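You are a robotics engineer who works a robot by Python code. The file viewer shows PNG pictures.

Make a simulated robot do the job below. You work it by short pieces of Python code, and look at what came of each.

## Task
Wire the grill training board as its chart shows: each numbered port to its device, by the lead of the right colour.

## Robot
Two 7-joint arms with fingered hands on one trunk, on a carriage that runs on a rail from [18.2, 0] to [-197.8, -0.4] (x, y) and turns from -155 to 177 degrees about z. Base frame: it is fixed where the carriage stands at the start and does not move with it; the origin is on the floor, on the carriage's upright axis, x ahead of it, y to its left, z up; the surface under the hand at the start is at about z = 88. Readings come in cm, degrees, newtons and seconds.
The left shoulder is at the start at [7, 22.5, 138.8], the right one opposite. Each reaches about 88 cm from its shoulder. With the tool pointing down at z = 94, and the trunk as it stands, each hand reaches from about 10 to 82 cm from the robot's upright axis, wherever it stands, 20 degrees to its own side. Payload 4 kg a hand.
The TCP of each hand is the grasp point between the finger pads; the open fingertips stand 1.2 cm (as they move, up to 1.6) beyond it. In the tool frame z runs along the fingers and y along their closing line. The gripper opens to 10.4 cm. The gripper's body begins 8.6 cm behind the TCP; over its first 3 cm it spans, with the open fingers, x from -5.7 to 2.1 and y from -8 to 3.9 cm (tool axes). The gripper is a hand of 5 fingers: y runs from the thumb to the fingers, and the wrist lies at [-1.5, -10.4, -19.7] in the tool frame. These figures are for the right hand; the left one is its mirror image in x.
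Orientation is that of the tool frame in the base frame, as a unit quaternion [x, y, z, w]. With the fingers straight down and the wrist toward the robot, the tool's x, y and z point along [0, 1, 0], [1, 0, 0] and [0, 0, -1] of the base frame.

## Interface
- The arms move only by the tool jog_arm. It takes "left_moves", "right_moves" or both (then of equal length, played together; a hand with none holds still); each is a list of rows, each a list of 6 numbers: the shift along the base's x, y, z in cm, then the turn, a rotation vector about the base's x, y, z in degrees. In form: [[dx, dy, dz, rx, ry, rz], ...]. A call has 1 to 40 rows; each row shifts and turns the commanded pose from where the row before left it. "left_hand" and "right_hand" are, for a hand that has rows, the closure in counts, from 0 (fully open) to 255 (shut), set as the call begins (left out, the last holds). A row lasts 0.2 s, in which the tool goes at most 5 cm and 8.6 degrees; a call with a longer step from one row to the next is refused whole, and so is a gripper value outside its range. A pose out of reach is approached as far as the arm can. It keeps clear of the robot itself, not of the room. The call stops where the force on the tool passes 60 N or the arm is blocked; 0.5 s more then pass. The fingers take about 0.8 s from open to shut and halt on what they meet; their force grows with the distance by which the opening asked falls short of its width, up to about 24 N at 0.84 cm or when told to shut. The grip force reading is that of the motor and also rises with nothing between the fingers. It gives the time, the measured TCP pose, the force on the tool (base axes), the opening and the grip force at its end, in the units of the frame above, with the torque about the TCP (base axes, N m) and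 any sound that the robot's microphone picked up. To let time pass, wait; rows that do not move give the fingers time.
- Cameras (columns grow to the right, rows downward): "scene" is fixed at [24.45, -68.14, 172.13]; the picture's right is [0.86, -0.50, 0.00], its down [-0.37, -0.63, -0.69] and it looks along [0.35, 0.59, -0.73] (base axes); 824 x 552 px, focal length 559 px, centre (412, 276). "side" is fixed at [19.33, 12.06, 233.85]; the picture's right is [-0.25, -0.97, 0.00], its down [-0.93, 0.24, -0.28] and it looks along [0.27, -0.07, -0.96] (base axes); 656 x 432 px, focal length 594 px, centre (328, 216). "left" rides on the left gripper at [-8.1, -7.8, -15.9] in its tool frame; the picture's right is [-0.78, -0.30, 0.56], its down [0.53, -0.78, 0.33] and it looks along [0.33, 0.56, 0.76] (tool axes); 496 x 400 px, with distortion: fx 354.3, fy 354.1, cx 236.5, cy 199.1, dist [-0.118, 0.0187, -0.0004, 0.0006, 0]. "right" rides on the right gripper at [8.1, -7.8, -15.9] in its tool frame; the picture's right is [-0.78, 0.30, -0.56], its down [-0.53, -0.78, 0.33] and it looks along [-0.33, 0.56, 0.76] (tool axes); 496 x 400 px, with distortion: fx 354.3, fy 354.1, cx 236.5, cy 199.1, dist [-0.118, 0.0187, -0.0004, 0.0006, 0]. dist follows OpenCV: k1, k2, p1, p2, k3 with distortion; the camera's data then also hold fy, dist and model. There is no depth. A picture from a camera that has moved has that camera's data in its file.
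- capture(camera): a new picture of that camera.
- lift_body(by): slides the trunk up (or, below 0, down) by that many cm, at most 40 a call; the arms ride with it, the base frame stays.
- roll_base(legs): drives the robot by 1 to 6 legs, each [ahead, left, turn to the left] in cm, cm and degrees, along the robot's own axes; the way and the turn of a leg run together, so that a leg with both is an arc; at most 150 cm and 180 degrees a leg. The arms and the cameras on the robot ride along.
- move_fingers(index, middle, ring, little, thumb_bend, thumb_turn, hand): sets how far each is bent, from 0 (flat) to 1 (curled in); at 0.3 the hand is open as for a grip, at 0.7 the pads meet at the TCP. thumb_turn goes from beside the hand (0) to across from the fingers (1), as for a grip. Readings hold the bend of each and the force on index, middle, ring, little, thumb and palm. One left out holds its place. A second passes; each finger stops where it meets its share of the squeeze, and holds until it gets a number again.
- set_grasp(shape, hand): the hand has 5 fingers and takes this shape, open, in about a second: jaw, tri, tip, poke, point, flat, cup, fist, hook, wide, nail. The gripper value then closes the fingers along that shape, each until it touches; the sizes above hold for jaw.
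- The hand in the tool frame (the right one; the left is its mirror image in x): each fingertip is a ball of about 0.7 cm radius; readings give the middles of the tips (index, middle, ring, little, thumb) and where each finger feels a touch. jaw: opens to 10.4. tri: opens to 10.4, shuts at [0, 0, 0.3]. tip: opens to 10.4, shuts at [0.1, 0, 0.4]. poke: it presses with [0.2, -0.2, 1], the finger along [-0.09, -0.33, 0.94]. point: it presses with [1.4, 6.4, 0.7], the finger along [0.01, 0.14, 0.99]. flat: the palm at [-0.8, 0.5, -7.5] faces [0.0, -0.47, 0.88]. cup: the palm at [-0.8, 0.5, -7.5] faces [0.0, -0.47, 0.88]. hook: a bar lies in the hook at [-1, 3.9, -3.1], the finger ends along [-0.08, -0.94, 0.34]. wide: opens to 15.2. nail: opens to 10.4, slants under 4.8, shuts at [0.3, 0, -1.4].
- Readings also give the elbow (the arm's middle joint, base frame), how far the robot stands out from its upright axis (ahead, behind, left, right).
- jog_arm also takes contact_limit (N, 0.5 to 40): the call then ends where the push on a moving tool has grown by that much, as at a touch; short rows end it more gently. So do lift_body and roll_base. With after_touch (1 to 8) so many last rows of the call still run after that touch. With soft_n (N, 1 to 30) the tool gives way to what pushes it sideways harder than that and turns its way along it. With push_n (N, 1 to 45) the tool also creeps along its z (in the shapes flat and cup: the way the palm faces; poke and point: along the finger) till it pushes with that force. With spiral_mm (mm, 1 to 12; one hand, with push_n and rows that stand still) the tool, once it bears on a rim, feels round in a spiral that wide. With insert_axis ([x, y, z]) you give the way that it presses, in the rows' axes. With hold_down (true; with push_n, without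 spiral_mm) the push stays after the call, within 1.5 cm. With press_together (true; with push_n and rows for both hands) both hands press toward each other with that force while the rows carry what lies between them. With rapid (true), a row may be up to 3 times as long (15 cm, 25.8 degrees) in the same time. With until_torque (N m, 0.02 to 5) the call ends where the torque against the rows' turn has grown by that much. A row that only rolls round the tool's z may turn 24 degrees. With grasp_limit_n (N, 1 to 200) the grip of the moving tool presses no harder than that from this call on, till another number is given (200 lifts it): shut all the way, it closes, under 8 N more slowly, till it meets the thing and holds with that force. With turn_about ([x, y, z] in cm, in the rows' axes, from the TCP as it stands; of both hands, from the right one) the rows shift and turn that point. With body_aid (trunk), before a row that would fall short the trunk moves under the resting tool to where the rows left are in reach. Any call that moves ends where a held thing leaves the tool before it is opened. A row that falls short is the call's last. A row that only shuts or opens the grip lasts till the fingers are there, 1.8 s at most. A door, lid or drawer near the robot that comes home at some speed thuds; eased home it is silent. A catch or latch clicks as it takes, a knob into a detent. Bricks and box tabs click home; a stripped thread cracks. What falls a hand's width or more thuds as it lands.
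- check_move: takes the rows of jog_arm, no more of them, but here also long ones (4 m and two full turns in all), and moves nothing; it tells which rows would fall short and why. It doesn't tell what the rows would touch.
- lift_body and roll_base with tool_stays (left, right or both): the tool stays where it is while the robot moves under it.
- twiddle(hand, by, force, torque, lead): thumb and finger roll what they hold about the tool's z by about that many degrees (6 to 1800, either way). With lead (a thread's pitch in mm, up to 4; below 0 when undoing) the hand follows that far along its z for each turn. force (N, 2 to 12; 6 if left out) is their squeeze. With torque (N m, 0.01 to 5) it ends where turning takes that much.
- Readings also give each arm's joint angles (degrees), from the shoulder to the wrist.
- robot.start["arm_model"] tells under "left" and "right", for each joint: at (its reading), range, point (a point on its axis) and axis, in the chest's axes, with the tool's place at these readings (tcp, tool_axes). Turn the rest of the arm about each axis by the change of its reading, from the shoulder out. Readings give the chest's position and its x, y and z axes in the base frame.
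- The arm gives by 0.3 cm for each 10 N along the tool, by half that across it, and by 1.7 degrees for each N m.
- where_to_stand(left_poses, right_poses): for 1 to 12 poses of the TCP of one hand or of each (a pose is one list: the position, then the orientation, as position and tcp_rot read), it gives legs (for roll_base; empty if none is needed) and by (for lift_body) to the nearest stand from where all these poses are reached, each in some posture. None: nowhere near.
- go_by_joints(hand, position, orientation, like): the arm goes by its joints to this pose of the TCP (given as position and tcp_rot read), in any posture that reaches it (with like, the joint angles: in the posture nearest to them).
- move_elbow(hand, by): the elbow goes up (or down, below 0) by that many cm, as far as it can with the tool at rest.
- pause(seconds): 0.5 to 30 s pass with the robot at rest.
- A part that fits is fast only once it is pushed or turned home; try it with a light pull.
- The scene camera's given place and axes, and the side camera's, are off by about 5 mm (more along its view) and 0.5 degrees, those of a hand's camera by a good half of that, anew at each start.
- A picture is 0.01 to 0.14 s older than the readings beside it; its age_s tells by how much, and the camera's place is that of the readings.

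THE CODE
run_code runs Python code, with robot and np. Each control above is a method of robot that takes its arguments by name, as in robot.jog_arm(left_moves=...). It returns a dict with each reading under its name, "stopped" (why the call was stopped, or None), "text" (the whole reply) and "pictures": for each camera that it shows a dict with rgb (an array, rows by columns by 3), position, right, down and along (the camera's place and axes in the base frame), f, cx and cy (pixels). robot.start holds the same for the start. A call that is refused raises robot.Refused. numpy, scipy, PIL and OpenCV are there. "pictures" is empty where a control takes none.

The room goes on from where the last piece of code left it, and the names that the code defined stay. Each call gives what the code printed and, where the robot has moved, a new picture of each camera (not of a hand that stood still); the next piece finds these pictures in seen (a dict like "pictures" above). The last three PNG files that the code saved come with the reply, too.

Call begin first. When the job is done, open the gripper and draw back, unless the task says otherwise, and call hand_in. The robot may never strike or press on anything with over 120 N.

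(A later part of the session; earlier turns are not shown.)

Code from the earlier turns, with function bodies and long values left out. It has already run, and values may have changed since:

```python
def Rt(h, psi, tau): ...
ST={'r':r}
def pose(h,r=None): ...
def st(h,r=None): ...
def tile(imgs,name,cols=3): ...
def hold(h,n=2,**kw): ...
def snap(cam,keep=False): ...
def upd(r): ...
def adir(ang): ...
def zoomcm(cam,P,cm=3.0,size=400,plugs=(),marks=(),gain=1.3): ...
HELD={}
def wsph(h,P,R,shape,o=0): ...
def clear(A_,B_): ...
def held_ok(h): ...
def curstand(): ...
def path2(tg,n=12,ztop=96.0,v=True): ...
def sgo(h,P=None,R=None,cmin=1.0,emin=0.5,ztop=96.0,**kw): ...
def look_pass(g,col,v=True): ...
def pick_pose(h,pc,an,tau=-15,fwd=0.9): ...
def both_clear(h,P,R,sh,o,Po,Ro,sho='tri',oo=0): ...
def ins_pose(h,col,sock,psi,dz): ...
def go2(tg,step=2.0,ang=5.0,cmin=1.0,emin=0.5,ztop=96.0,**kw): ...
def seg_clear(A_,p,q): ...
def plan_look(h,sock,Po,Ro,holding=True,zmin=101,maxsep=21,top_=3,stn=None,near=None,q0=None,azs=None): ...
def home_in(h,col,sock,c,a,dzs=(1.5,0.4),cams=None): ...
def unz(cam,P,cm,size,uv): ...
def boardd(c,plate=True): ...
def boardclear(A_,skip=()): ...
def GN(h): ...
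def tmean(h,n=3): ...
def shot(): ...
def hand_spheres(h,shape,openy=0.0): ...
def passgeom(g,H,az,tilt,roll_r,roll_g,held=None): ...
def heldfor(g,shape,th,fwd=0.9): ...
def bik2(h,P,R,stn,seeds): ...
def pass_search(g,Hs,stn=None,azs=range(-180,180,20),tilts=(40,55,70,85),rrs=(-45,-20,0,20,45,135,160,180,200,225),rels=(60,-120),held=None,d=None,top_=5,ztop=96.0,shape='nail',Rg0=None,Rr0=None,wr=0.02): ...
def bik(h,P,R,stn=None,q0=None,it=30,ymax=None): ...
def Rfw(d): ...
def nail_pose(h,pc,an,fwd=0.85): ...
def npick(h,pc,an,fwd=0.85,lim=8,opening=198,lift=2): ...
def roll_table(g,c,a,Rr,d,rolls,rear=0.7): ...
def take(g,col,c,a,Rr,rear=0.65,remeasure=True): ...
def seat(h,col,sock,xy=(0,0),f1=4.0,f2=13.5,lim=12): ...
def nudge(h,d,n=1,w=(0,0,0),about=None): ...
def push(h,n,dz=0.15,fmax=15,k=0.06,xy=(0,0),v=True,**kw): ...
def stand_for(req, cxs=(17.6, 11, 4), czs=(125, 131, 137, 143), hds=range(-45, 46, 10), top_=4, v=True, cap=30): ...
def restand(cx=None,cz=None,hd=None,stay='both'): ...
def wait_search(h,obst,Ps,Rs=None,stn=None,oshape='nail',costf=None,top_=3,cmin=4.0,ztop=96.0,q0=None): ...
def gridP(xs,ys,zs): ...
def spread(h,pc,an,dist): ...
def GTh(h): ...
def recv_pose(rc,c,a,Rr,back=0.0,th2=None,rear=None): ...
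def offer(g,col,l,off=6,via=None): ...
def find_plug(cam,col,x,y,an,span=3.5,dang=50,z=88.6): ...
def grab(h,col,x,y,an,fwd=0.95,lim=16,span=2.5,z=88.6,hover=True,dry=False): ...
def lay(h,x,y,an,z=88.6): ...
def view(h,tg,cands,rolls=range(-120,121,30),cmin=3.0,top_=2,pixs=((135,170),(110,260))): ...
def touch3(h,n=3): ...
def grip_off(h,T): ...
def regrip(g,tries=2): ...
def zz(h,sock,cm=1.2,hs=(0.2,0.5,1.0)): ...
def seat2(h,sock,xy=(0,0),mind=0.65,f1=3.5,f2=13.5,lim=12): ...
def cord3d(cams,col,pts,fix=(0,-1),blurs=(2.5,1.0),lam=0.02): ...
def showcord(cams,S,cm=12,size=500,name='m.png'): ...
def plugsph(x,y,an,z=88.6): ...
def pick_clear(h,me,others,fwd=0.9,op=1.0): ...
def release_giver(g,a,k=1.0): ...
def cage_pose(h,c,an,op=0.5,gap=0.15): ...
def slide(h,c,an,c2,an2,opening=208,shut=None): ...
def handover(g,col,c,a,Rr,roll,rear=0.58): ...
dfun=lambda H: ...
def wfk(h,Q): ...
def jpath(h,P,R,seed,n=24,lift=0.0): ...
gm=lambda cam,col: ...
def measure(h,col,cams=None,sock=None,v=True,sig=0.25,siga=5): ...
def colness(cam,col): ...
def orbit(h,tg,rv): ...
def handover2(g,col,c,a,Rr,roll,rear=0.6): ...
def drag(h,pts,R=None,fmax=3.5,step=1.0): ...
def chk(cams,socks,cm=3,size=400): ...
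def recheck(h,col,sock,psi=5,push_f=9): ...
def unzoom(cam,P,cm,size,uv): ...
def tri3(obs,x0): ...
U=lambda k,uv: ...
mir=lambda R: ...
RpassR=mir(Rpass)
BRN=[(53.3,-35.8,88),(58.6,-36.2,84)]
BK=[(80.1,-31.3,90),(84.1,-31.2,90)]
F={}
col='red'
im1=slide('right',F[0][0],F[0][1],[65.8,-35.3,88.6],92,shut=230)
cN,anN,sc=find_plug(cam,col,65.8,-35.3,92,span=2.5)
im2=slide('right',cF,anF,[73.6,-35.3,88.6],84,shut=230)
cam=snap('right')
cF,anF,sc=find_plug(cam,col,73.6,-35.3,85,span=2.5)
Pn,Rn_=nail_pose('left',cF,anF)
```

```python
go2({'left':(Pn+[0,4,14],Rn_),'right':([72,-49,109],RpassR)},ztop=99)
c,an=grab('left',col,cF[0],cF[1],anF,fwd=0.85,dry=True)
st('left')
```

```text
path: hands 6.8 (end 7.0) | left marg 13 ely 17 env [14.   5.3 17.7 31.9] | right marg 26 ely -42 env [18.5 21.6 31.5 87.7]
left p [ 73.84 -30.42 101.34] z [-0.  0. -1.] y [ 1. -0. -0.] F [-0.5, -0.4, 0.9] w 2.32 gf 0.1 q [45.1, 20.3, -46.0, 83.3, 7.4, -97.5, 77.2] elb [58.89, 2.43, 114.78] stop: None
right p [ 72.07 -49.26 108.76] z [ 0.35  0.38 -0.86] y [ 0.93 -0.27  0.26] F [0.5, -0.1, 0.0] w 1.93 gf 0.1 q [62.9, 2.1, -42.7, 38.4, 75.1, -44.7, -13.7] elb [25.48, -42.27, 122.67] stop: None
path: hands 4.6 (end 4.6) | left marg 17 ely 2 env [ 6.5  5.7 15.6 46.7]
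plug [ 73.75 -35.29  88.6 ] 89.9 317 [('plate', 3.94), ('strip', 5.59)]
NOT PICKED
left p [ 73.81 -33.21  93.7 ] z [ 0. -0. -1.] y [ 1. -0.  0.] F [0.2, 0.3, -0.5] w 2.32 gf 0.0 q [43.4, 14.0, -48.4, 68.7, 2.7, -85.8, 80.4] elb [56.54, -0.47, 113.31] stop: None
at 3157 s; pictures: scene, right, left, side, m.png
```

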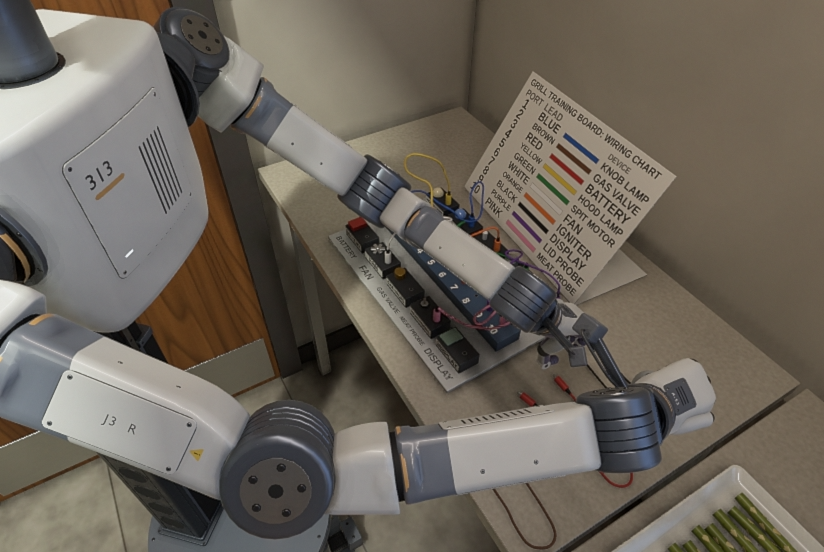

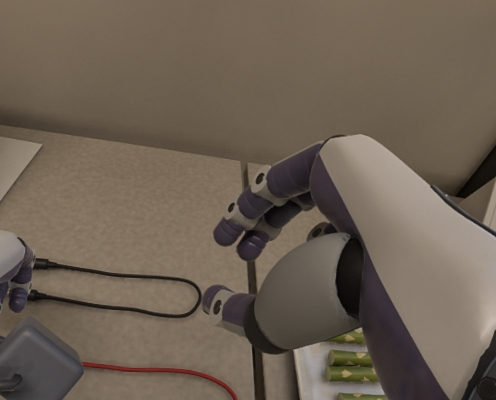

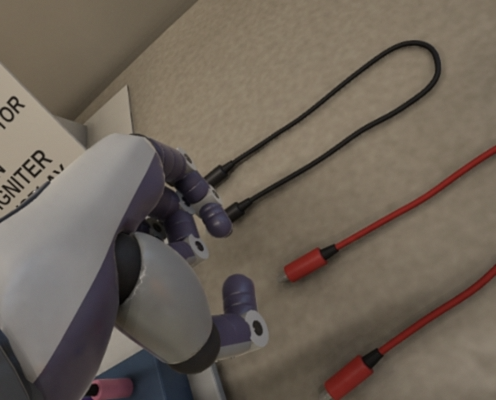

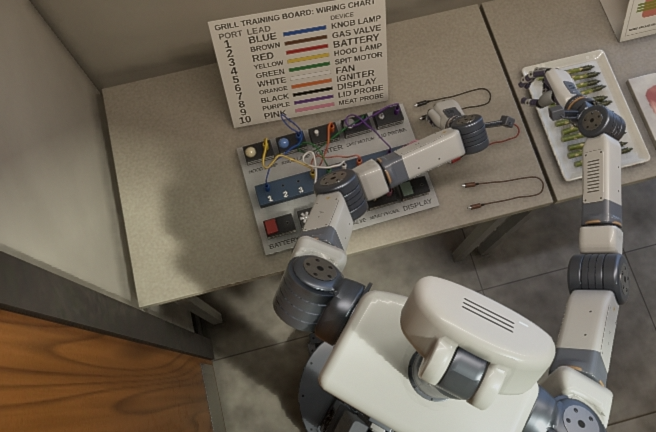

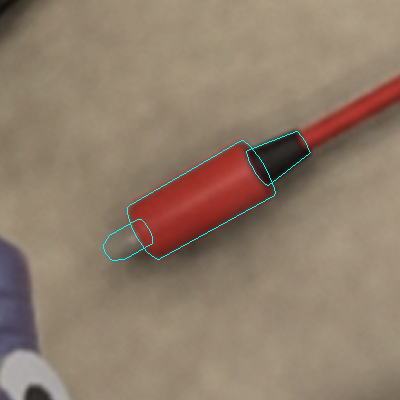

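```python
c,an=grab('left',col,c[0],c[1],an,fwd=0.85,hover=False)
```

```text
plug [ 73.75 -35.29  88.6 ] 89.8 316 [('plate', 3.94), ('strip', 5.59)]
low [ 0.05 -0.07  0.38] {'left_mean force': [0.12, 0.11, -0.13], 'left_finger forces': [0.0, 0.1, 0.0, 0.0, 0.0, 0.1]}
down [ 0.18 -0.09 -0.04] {'left_mean force': [0.12, 0.17, 1.08], 'left_finger forces': [2.6, 0.0, 0.1, 0.1, 0.6, 0.1], 'left_touch': [[-0.59, 1.46, -0.77], None, None, None, [-0.24, -1.94, -0.67]]}
shut [ 0.17 -0.07 -0.05] 0.93 5.3 {'left_mean force': [1.04, 0.48, 3.38], 'left_finger forces': [5.8, 0.1, 0.0, 0.0, 4.5, 0.1], 'left_touch': [[-0.59, 0.45, -1.14], None, None, None, [-0.39, -1.01, -1.4]]}
lifted 0.36 15.7 {'left_mean force': [-0.08, 0.14, -0.17], 'left_finger forces': [16.9, 0.0, 0.0, 0.0, 16.0, 0.0], 'left_touch': [[-0.24, 0.29, -1.18], None, None, None, [-0.26, -0.93, -1.34]]} (array([-1.06, -0.18, -1.33]), array([1., 0., 0.]))
at 3165 s; pictures: scene, left, side, m.png
```

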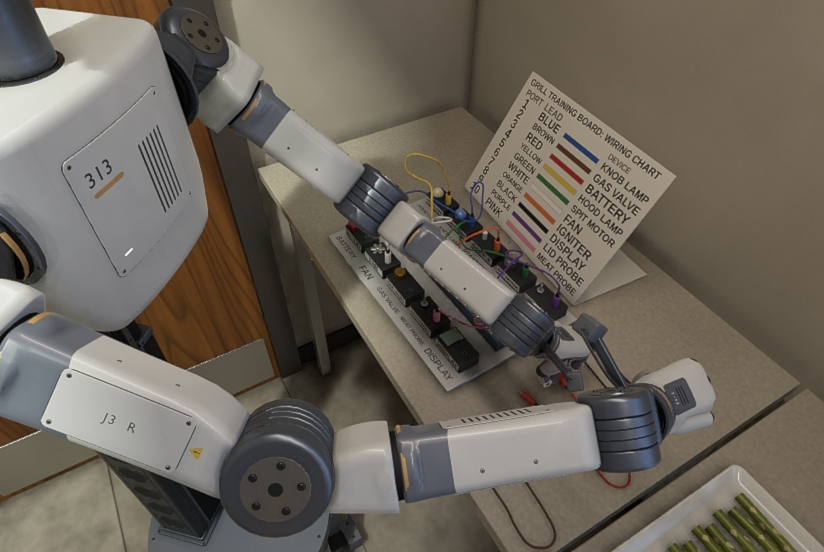

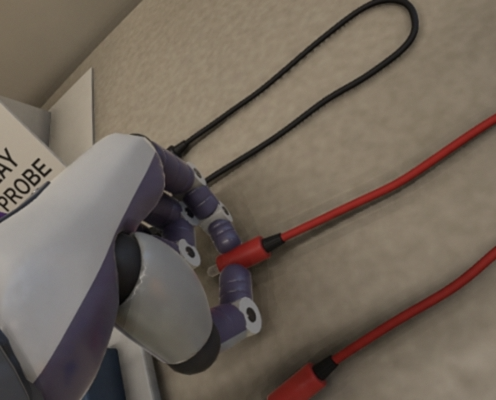

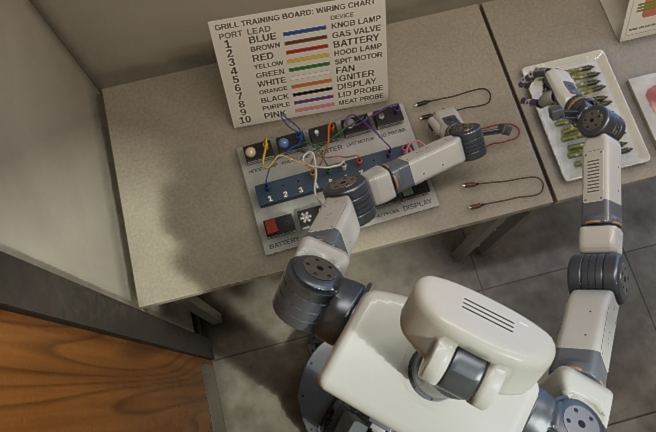

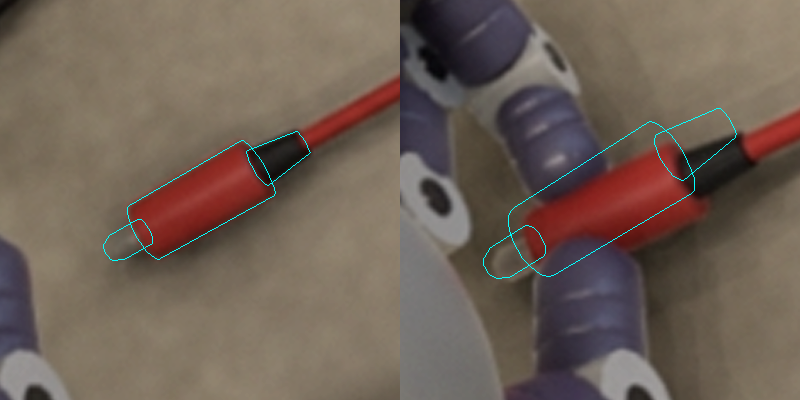

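```python
HELD['left']=(np.array([-1.15,-0.55,-1.2]),np.array([1.,0,0]))
l=(np.array([71,-37,95.5]),-68,50,30,157)
c,a,Rr=offer('left',col,l,via=np.zeros(3))
```

```text
path: hands 3.5 (end 3.5) | left marg 30 ely -1 env [ 1.5  3.9 13.8 50.3]
path: hands 3.5 (end 14.4) | left marg 30 ely 5 env [ 4.9  4.8 13.7 43.7]
left p [ 70.99 -36.96  93.61] z [-0.58 -0.4  -0.7 ] y [ 0.76 -0.58 -0.3 ] F [0.0, 0.1, -0.3] w 0.34 gf 15.7 q [37.6, 20.7, -30.9, 60.7, 60.2, -54.1, 32.0] elb [57.5, 4.92, 112.47] stop: None
left gf 16.1 touch [[-0.34, 0.33, -1.07], None, None, None, [-0.23, -0.83, -1.3]]
path: hands 8.8 (end 8.8) | right marg 25 ely -43 env [16.4 18.3 31.6 88. ]
path: hands 4.4 (end 4.4) | right marg 28 ely -40 env [11.2 14.1 26.5 85.8]
right p [ 68.37 -39.77 101.07] z [ 0.36  0.39 -0.85] y [ 0.92 -0.02  0.38] F [-0.5, -0.1, 0.2] w 2.58 gf 0.0 q [46.5, 4.5, -42.2, 54.6, 79.4, -41.9, -31.0] elb [21.05, -40.11, 114.74] stop: None
meas tip [ 71.92 -35.48  93.84] axis [ 0.4   0.7  -0.59]  [[16.1, 2.7, 3.5], [14.3, 3.3, 3.2]] nref [0, 0] tool [-1.06 -0.37 -1.07] [ 0.99  0.07 -0.1 ] pinch [-0.19 -0.3  -1.23] gf 15.8
c [ 71.02 -37.06  95.16] cord [-0.51 -0.84  0.18] 1.33 angle to rear 26
-20 clr -0.17 cord -33 139 marg 15 | -10 clr -0.05 cord -28 137 marg 18 | 0 clr 0.07 cord -22 135 marg 21 | 10 clr 0.19 cord -16 134 marg 23 | 20 clr 0.14 cord -10 133 marg 23 |
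at 3177 s; pictures: scene, right, left, side, m.png
```

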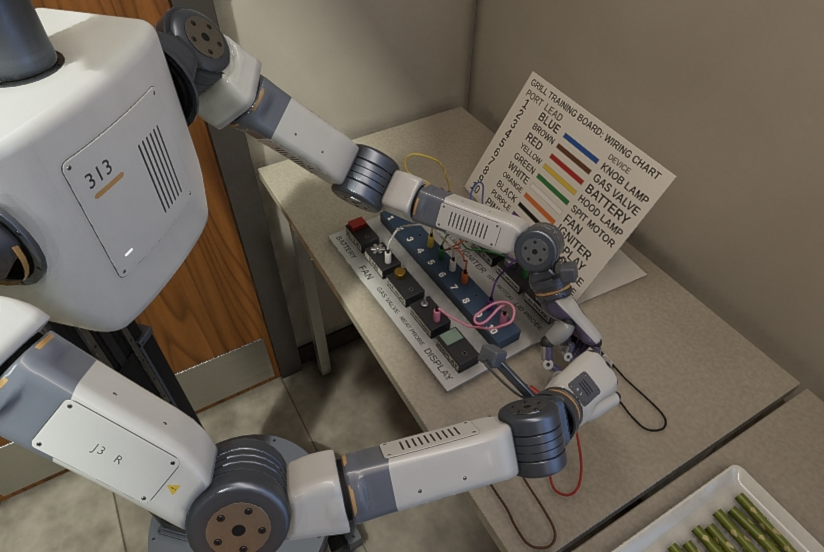

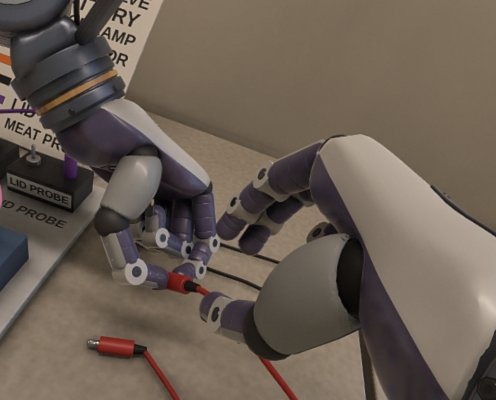

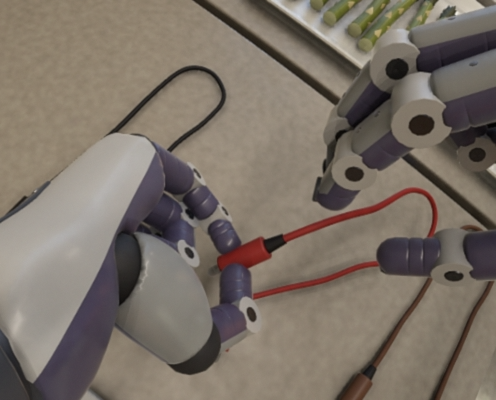

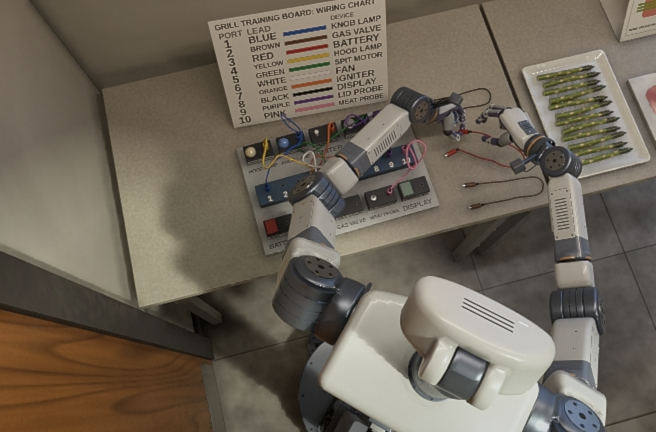

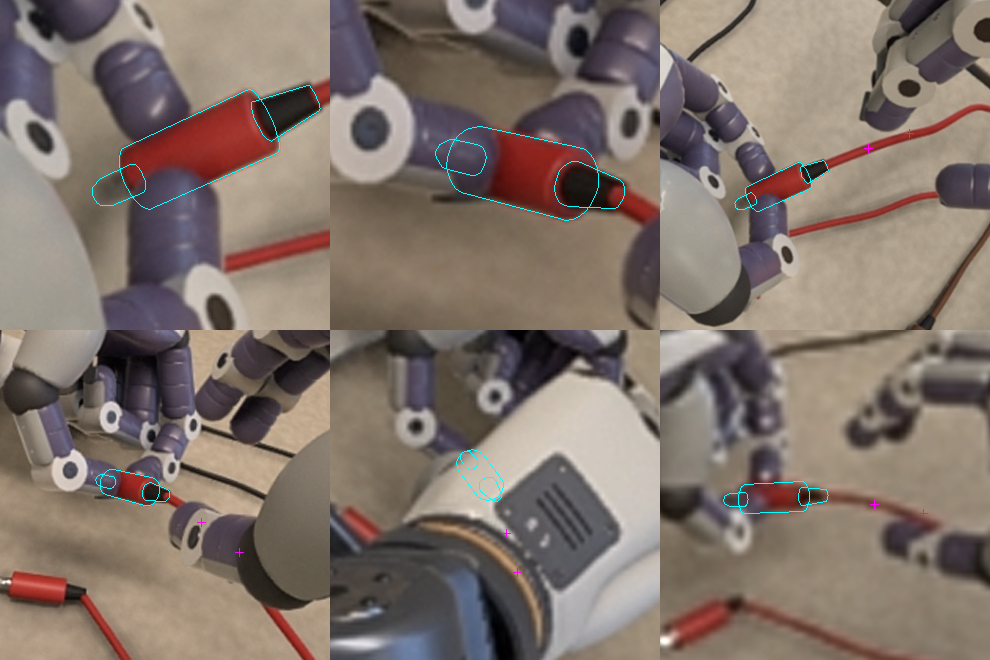

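```python
ok,c,a=handover('left',col,c,a,Rr,11,rear=0.6)
```

```text
path: hands 4.2 (end 4.2) | right marg 28 ely -40 env [10.1 14.4 25.9 85.4]
meas tip [ 71.88 -35.47  93.77] axis [ 0.39  0.71 -0.59]  [[17.3, 2.6, 3.5], [13.5, 2.9, 3.3]] nref [0, 0] tool [-1.02 -0.36 -1.03] [ 0.99  0.06 -0.09] pinch [-0.19 -0.3  -1.21] gf 15.8
moved [-0.01  0.   -0.06]
clr 0.16
closed [5.1, 2.3, 0.1, 0.1, 7.4, 0.0] [[0.74, 0.7, 0.69], [-0.53, 0.58, 0.12], None, None, [0.16, -0.4, 0.31]] giver [17.8, 0.1, 0.0, 0.0, 15.1, 0.0] [[-0.39, 0.23, -1.14], None, None, None, [-0.29, -0.95, -1.28]]
touch [[0.62, 0.79, 0.7], [-0.5, 0.66, 0.18], [0.04, -0.43, 0.3]] centre [-0.05  0.25] mid-index -0.13
True True
[('table', 3.8), ('lid_p', 3.28), ('lid_p', 2.97)] [3.8, 4.7, 6.5]
released 5.6 [5.6, 3.2, 0.0, 0.1, 7.3, 0.1] [[0.66, 0.68, 0.61], [-0.44, 0.64, 0.23], None, None, [-0.05, -0.42, 0.28]]
held 6.2 [5.2, 3.5, 0.0, 0.0, 7.2, 0.1] [[0.62, 0.6, 0.63], [-0.51, 0.58, 0.17], None, None, [-0.07, -0.34, 0.37]]
meas tip [ 71.88 -35.59  93.53] axis [ 0.39  0.68 -0.62]  [[11.4, 5.6, 2.0], [14.3, 2.2, 1.8]] nref [0, 0] tool [0.16 0.17 1.2 ] [ 0.34 -0.    0.94] pinch [-0.05  0.17  0.32] gf 5.9
at 3195 s; pictures: scene, right, left, side, m.png
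```

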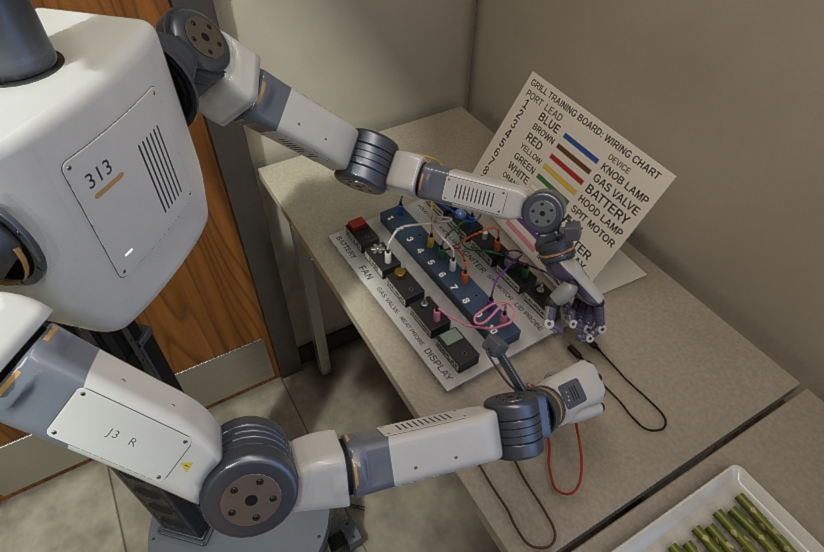

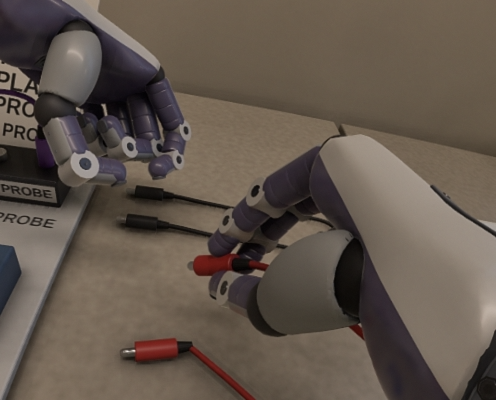

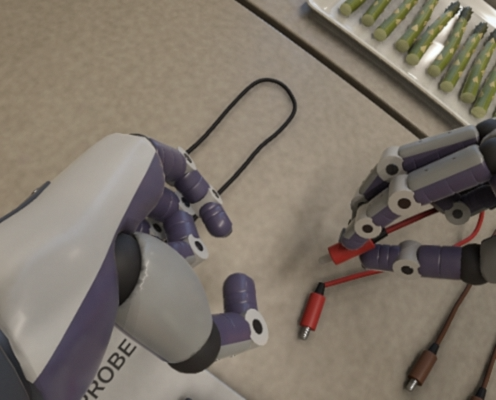

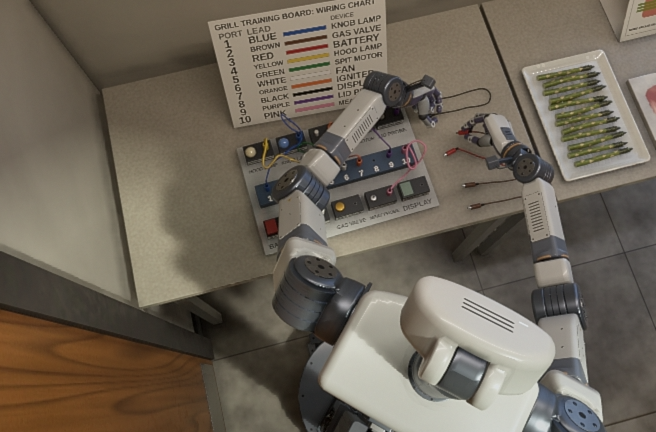

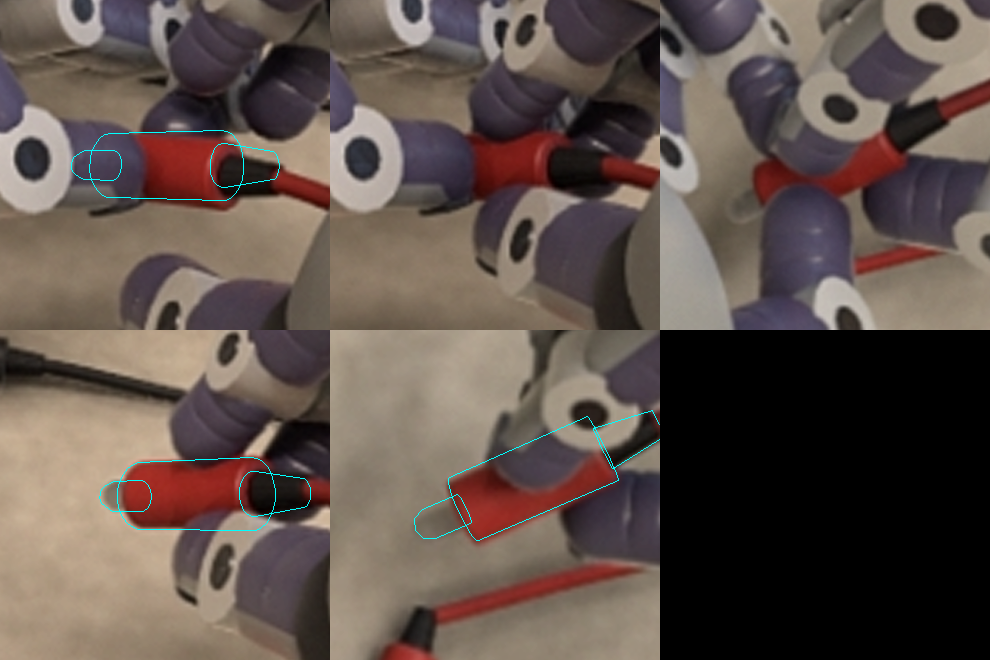

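```python
sgo('left',[73,-26,108],None,v=False,ztop=94)
go2({'left':([68,-23,107],Rt('left',5,0)),'right':([71,-47,108],RpassR)},ztop=96)
held_ok('right');print(ST['r']['right_finger forces'])
cam=snap('left');c2,an2,sc=find_plug(cam,col,66,-35,105,span=4);print(c2,an2,sc)
tile([zoomcm(cam,c2,5,400,[(c2,adir(an2),False)])],'m.png')
```

```text
path: hands 6.5 (end 13.3) | left marg 46 ely 16 env [ 6.6  1.8  8.2 33.2]
path: hands 8.6 (end 8.6) | left marg 8 ely 16 env [19.1 11.1 16.3 32.7] | right marg 22 ely -37 env [ 6.4 10.8 22.2 82.5]
left p [ 68.13 -22.89 106.97] z [-0.01 -0.   -1.  ] y [ 1.   -0.09 -0.01] F [-0.3, -0.1, 0.7] w 2.35 gf 0.1 q [42.7, 33.7, -48.5, 110.9, 17.1, -109.4, 81.4] elb [61.8, 9.6, 116.57] stop: None
right p [ 71.13 -46.97 107.99] z [ 0.35  0.37 -0.86] y [ 0.93 -0.27  0.26] F [-1.1, -0.9, 0.2] w 0.0 gf 4.1 q [58.1, 4.1, -43.0, 48.1, 68.6, -44.6, -6.2] elb [23.97, -42.42, 120.22] stop: None
right gf 4.2 touch [[0.63, 0.62, 0.62], [-0.42, 0.53, 0.22], None, None, [-0.03, -0.38, 0.4]]
[4.4, 2.1, 0.0, 0.0, 5.6, 0.0]
[ 63.89 -35.65  88.6 ] 101.64683019226015 231.7801055908203
at 3201 s; pictures: scene, right, left, side, m.png
```

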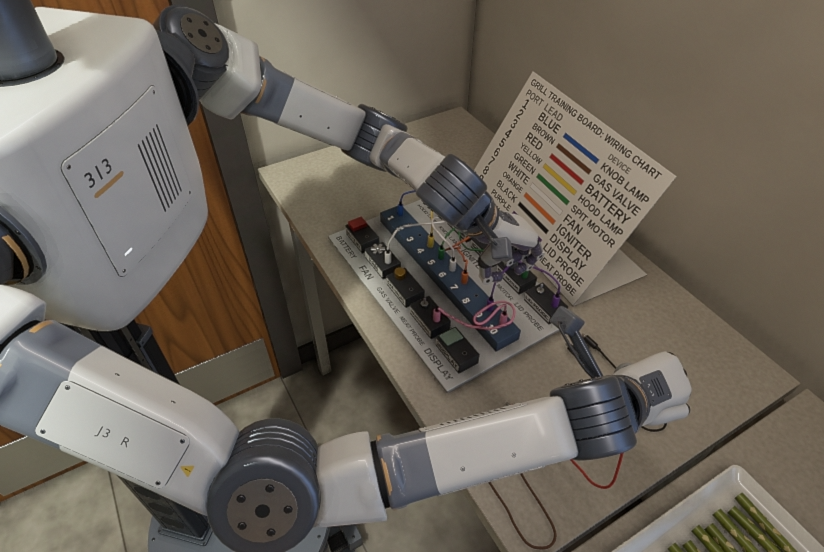

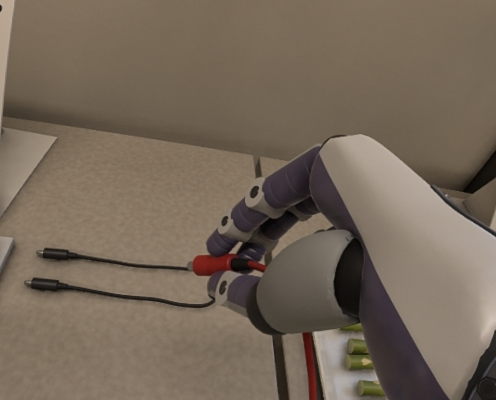

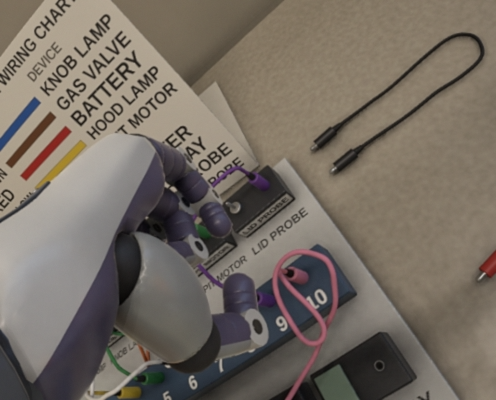

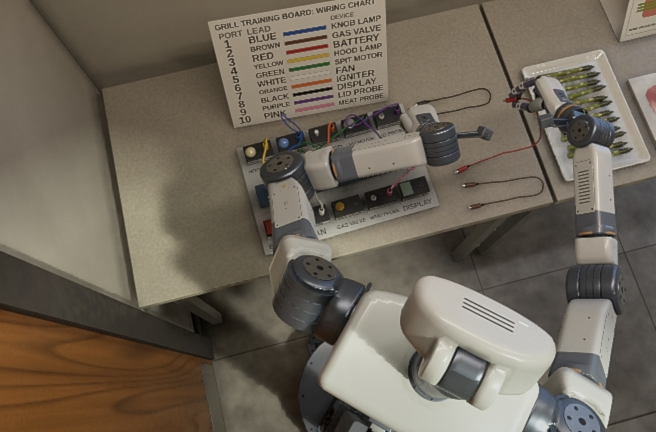

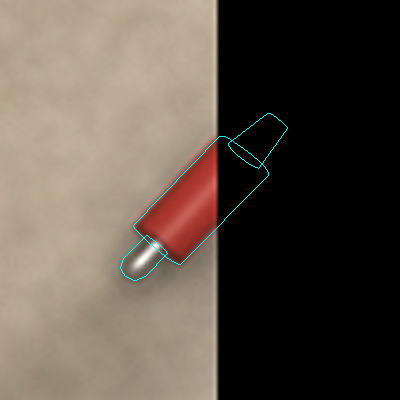

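```python
upd(robot.set_grasp(shape='tri',hand='left'));hold('left',4,left_hand=208)
P1,R1=cage_pose('left',c2,an2+180)
_=path2({'left':(P1+[0,2,7],R1)},ztop=96)
P1,R1=cage_pose('left',c2,90+180)
_=path2({'left':(P1+[0,2,7],R1)},ztop=96);print(bik('left',P1,R1)['marg'])
```

```text
path: hands 4.0 (end 4.5) | left marg 7 ely 10 env [ 7.2  4.4 23.4 39.1]
path: hands 4.7 (end 6.1) | left marg 7 ely 10 env [ 7.2  4.5 23.4 39.1]
[26.47]
at 3209 s; pictures: scene, left, side
```

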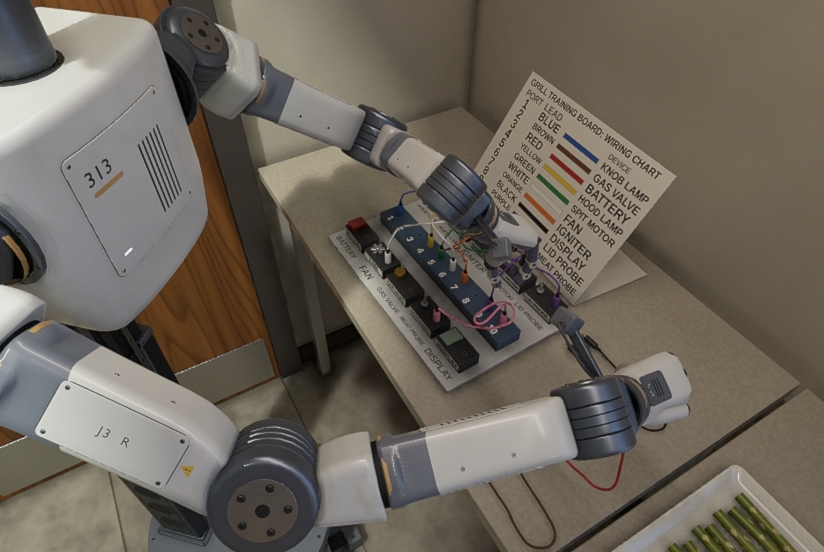

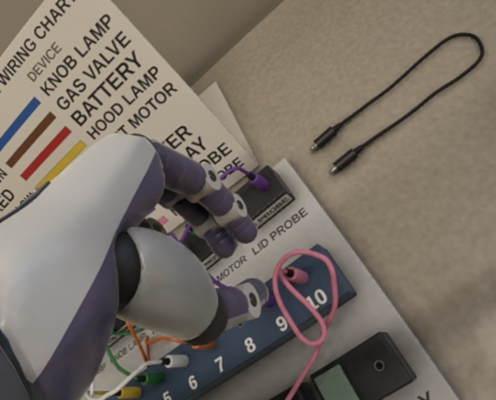

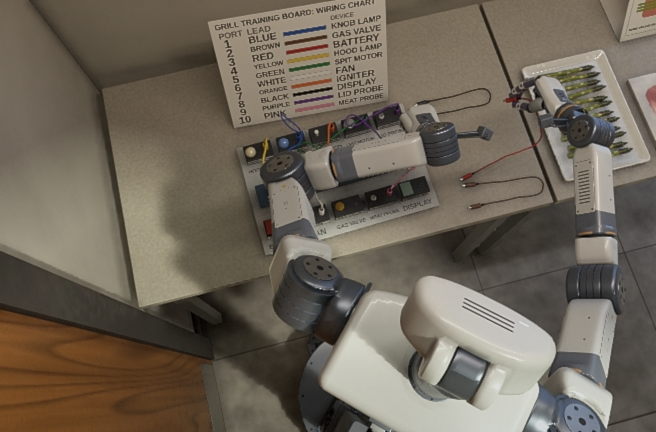

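```python
P1,R1=cage_pose('left',[61.5,-36],90+180)
sgo('left',P1+[0,2,7],R1,ztop=96,v=False)
for k in range(3):
    cam=snap('left');c2,an2,sc=find_plug(cam,col,61.5,-36.3,105,span=3);print(c2,an2,sc);hold('left',8)
cb,anb,sc=find_plug(cam,'brown',*BRN[1],span=1.5,dang=20);print(cb,anb,sc)
tile([zoomcm(cam,c2,6,500,[(c2,adir(an2),False),(cb,adir(anb),False)]),gm(cam,'brown')],'m.png')
```

```text
path: hands 4.9 (end 5.1) | left marg 7 ely 10 env [ 7.2  4.7 23.7 39.1]
[ 61.27 -36.22  88.6 ] 103.9093716471308 308.5628356933594
[ 61.33 -36.29  88.6 ] 104.01483576051635 305.5234069824219
[ 61.33 -36.29  88.6 ] 103.9496226942654 306.0564880371094
[ 59.12 -36.39  88.6 ] 83.25375178760957 257.1254577636719
at 3216 s; pictures: scene, left, side, m.png
```

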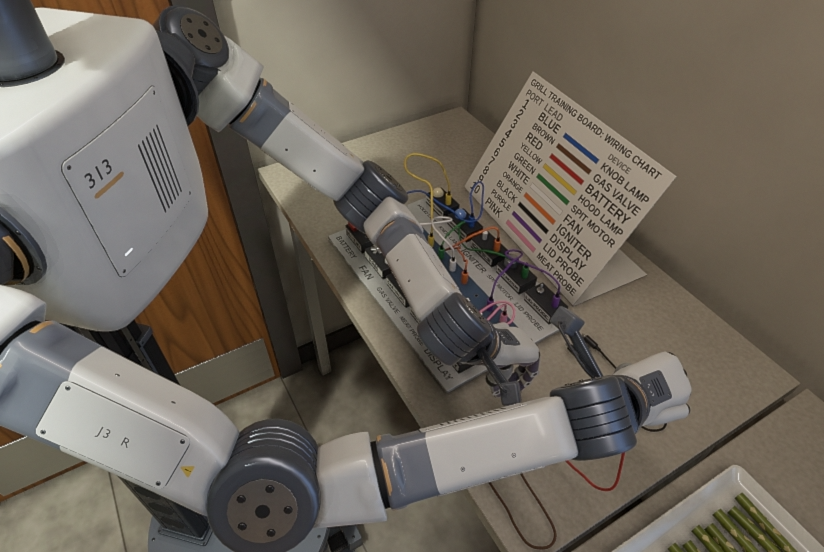

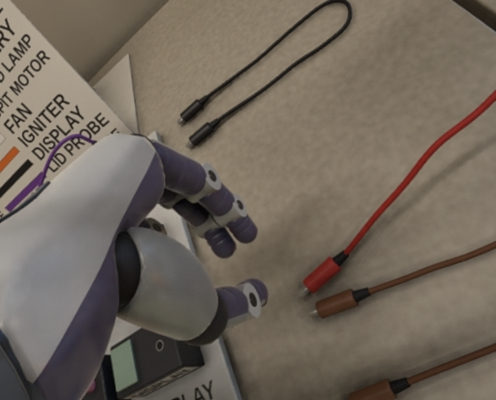

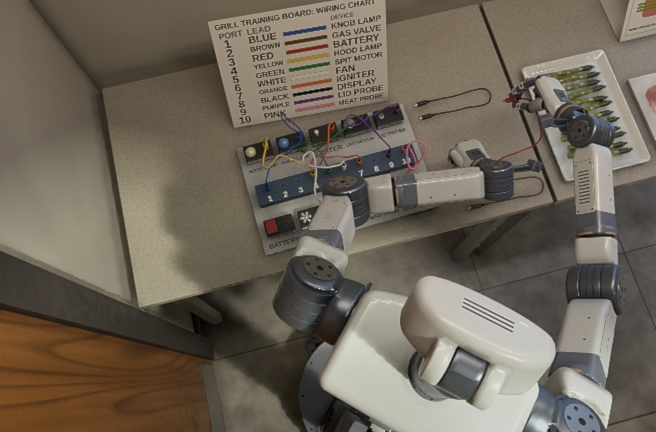

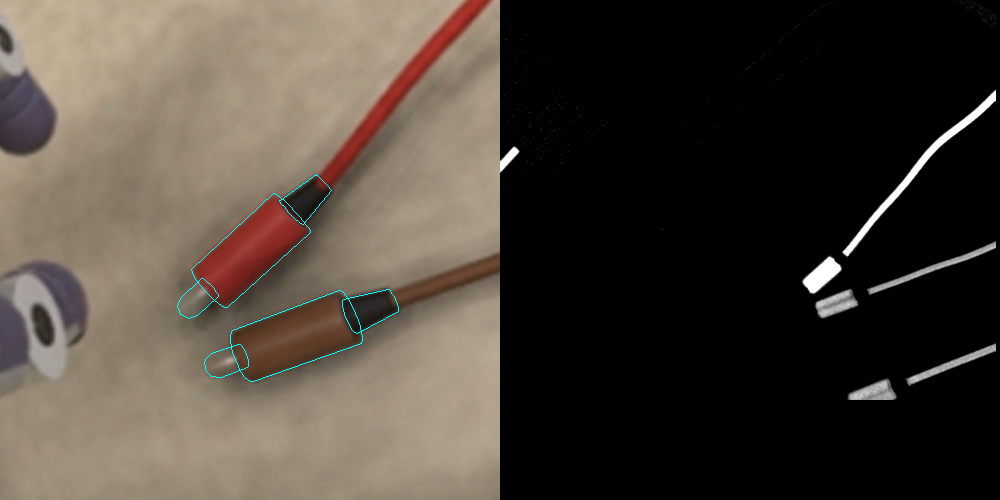

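```python
upd(robot.roll_base(legs=[[3.5*np.cos(np.radians(-44)),-3.5*np.sin(np.radians(-44)),0]],tool_stays='both'));print(curstand())
ims=[]
for P in([73,-49,110],[75,-50.5,112]):
    print(bik('right',np.array(P,float),RpassR)['marg'])
    sgo('right',P,RpassR,step=0.7,v=False);hold('right',4)
    cam=snap('left');c2,an2,sc=find_plug(cam,col,c2[0]+0.5,c2[1]-1,105,span=3);print(c2,an2,sc)
    ims.append(zoomcm(cam,c2,6,500,[(c2,adir(an2),False)]))
held_ok('right');tile(ims,'m.png')
```

```text
(np.float64(17.4), np.float64(136.92), np.float64(-43.92228572086997))
[31.04]
path: hands 5.2 (end 7.2) | right marg 31 ely -44 env [18.7 23.2 32.3 89.7]
[ 61.85 -36.6   88.6 ] 105.91733068073026 301.8375244140625
[27.]
path: hands 7.1 (end 8.6) | right marg 27 ely -44 env [20.5 25.8 33.3 89.3]
[ 63.43 -39.71  88.6 ] 111.96705911741654 306.7413635253906
right gf 3.8 touch [[0.56, 0.65, 0.64], [-0.52, 0.6, 0.2], None, None, [0.06, -0.46, 0.35]]
at 3227 s; pictures: scene, right, side, m.png
```

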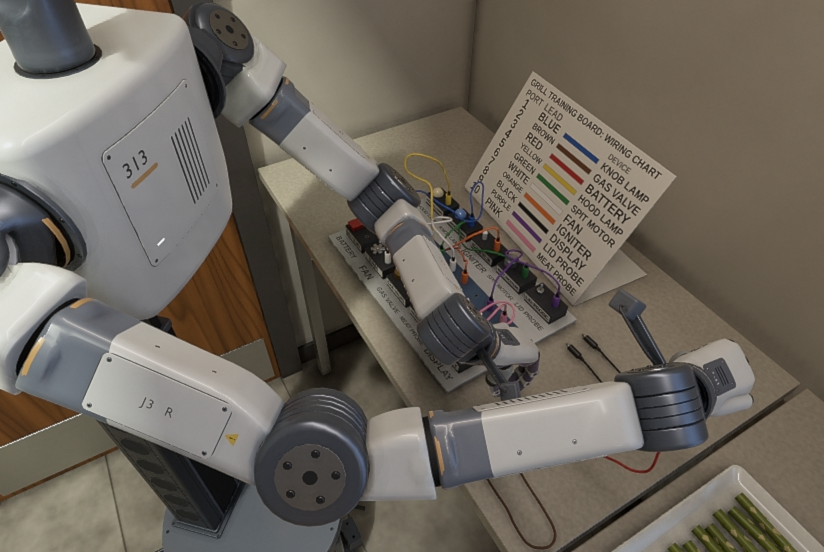

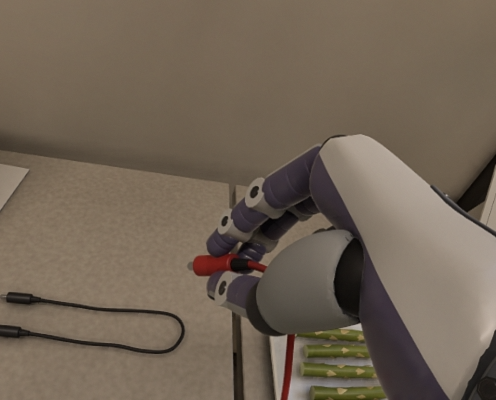

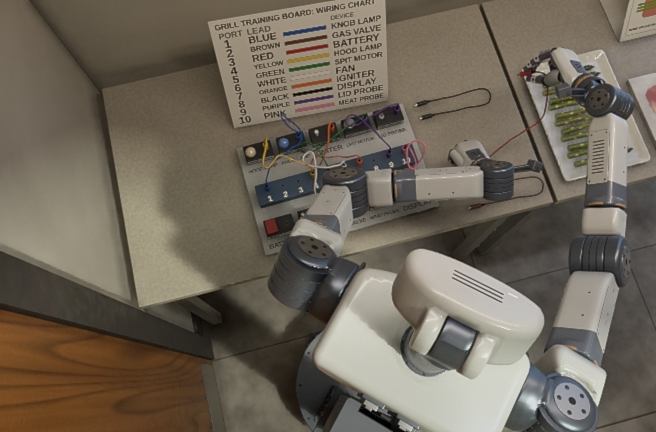

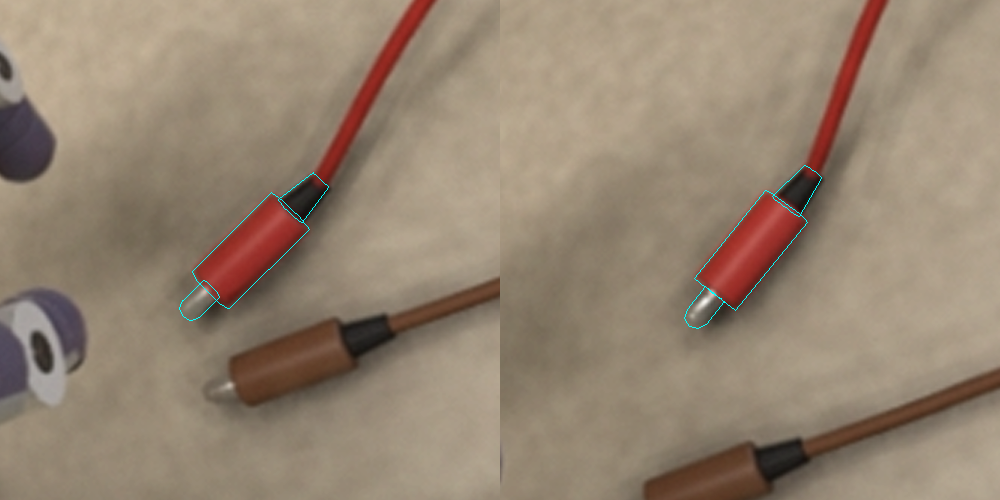

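```python
Pa,Ra=cage_pose('left',c2,105+180);Pb,Rb=cage_pose('left',[69,-39],84+180)
print(bik('left',Pa,Ra)['marg'],bik('left',Pb,Rb)['marg'],clear(wsph('left',Pa,Ra,'tri',0.7),plugsph(cb[0],cb[1],anb)))
cl1,_=path2({'left':(Pa+[0,0,3.5],Ra)},ztop=92);cl2,_=path2({'left':(Pb+[0,1.5,7],Rb)},ztop=92)
if min(cl1.min(),cl2.min())>1.5:
    im=slide('left',c2,105+180,[69,-39,88.6],84+180,shut=230)
    hold('left',10);cam=snap('left');c2,an2,sc=find_plug(cam,col,69,-39,90,span=3);print(c2,an2,sc)
    tile([im,zoomcm(cam,c2,6,400,[(c2,adir(an2),False)])],'m.png')
```

```text
[17.53] [28.62] 2.3513926556042266
path: hands 6.2 (end 6.2) | left marg 9 ely -2 env [ 3.7  8.  25.9 50.6]
path: hands 8.0 (end 8.0) | left marg 9 ely -2 env [ 7.   8.  22.2 50.6]
path: hands 6.2 (end 6.2) | left marg 9 ely -2 env [ 3.7  8.  25.9 50.6]
down [ 0.08  0.04 -0.03] {'left_mean force': [0.02, 0.2, 0.27], 'left_finger forces': [0.0, 0.1, 0.0, 0.0, 0.1, 0.1]}
caged 0.97 {'left_mean force': [0.1, -0.18, 0.06], 'left_finger forces': [1.9, 1.5, 0.0, 0.0, 3.3, 0.0], 'left_touch': [[-0.84, 0.72, 0.5], [0.92, 0.59, 0.46], None, None, [0.02, -0.49, 0.5]]}
slid [-0.   -0.14  0.06] {'left_mean force': [0.13, -0.33, 0.29], 'left_finger forces': [0.2, 0.2, 0.0, 0.1, 0.6, 0.1], 'left_touch': [None, [0.84, 0.47, 0.66], None, None, [0.05, -0.59, 0.5]]}
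[ 69.03 -39.41  88.6 ] 90.97423720187939 298.9266052246094
at 3244 s; pictures: scene, left, side, m.png
```

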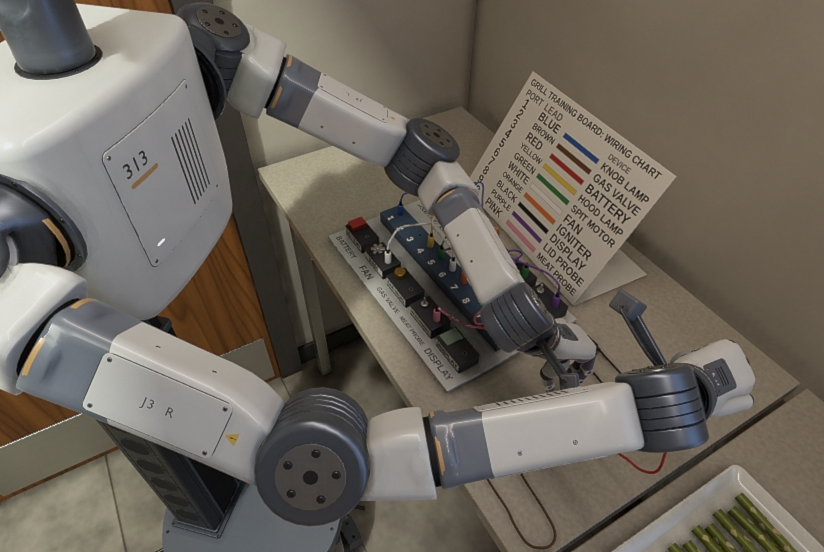

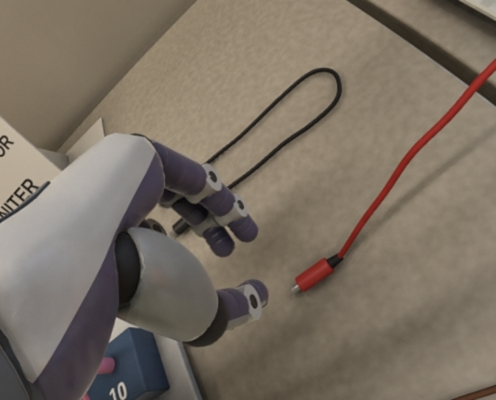

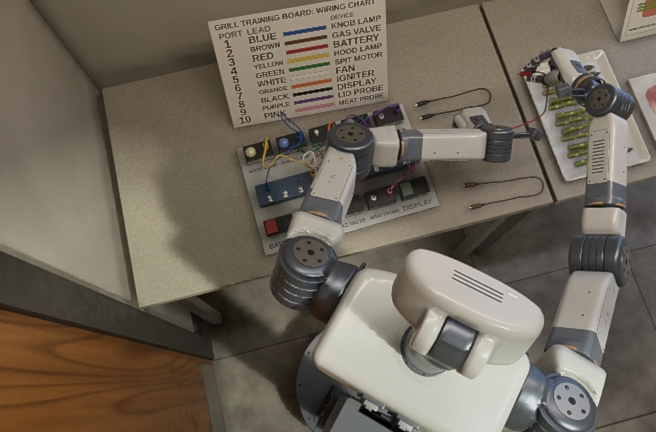

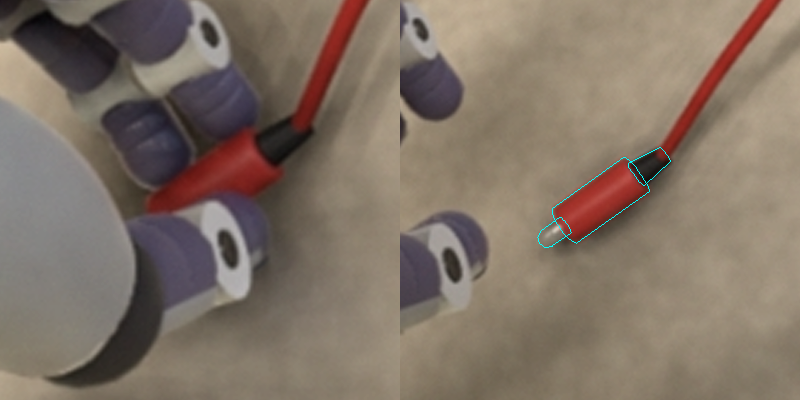

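```python
sgo('left',pose('left')[0]+[0,0.5,2],None,v=False,ztop=93)
upd(robot.set_grasp(shape='nail',hand='left'));hold('left',4,left_hand=198)
P,R=nail_pose('left',c2,an2,0.85)
sgo('left',P+[0,1,6],R,ztop=93,v=False)
c3,an3=grab('left',col,c2[0],c2[1],an2,fwd=0.85,hover=False,dry=True)
if np.linalg.norm(c3-c2)<0.4: c2,an2=grab('left',col,c3[0],c3[1],an3,fwd=0.85,hover=False)
```

```text
path: hands 7.3 (end 7.3) | left marg 25 ely -3 env [ 7.1 10.6 21.9 52.5]
path: hands 7.2 (end 8.6) | left marg 23 ely -3 env [ 6.   8.2 20.9 52.5]
plug [ 69.05 -39.49  88.6 ] 90.1 302 [('plate', 7.46), ('strip', 9.22)]
NOT PICKED
plug [ 69.05 -39.5   88.6 ] 90.6 302 [('plate', 7.45), ('strip', 9.21)]
low [ 0.02 -0.13  0.52] {'left_mean force': [0.56, 0.19, 0.2], 'left_finger forces': [0.0, 0.1, 0.0, 0.1, 0.0, 0.0]}
down [-0.02 -0.12 -0.08] {'left_mean force': [0.28, 0.25, 1.53], 'left_finger forces': [3.9, 0.1, 0.1, 0.0, 0.2, 0.0], 'left_touch': [[-0.58, 1.51, -0.68], None, None, None, None]}
shut [ 0.08 -0.12  0.01] 0.85 5.2 {'left_mean force': [1.39, -0.19, 3.21], 'left_finger forces': [6.2, 0.0, 0.0, 0.1, 3.7, 0.1], 'left_touch': [[-0.44, 0.81, -1.07], None, None, None, [-0.35, -0.71, -1.42]]}
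lifted 0.6 15.9 {'left_mean force': [0.05, -0.16, -0.15], 'left_finger forces': [13.5, 0.0, 0.1, 0.0, 13.0, 0.0], 'left_touch': [[-0.86, 0.41, -1.43], None, None, None, [-0.44, -0.7, -1.36]]} (array([-0.99, -0.18, -1.33]), array([1., 0., 0.]))
at 3259 s; pictures: scene, left, side, m.png
```

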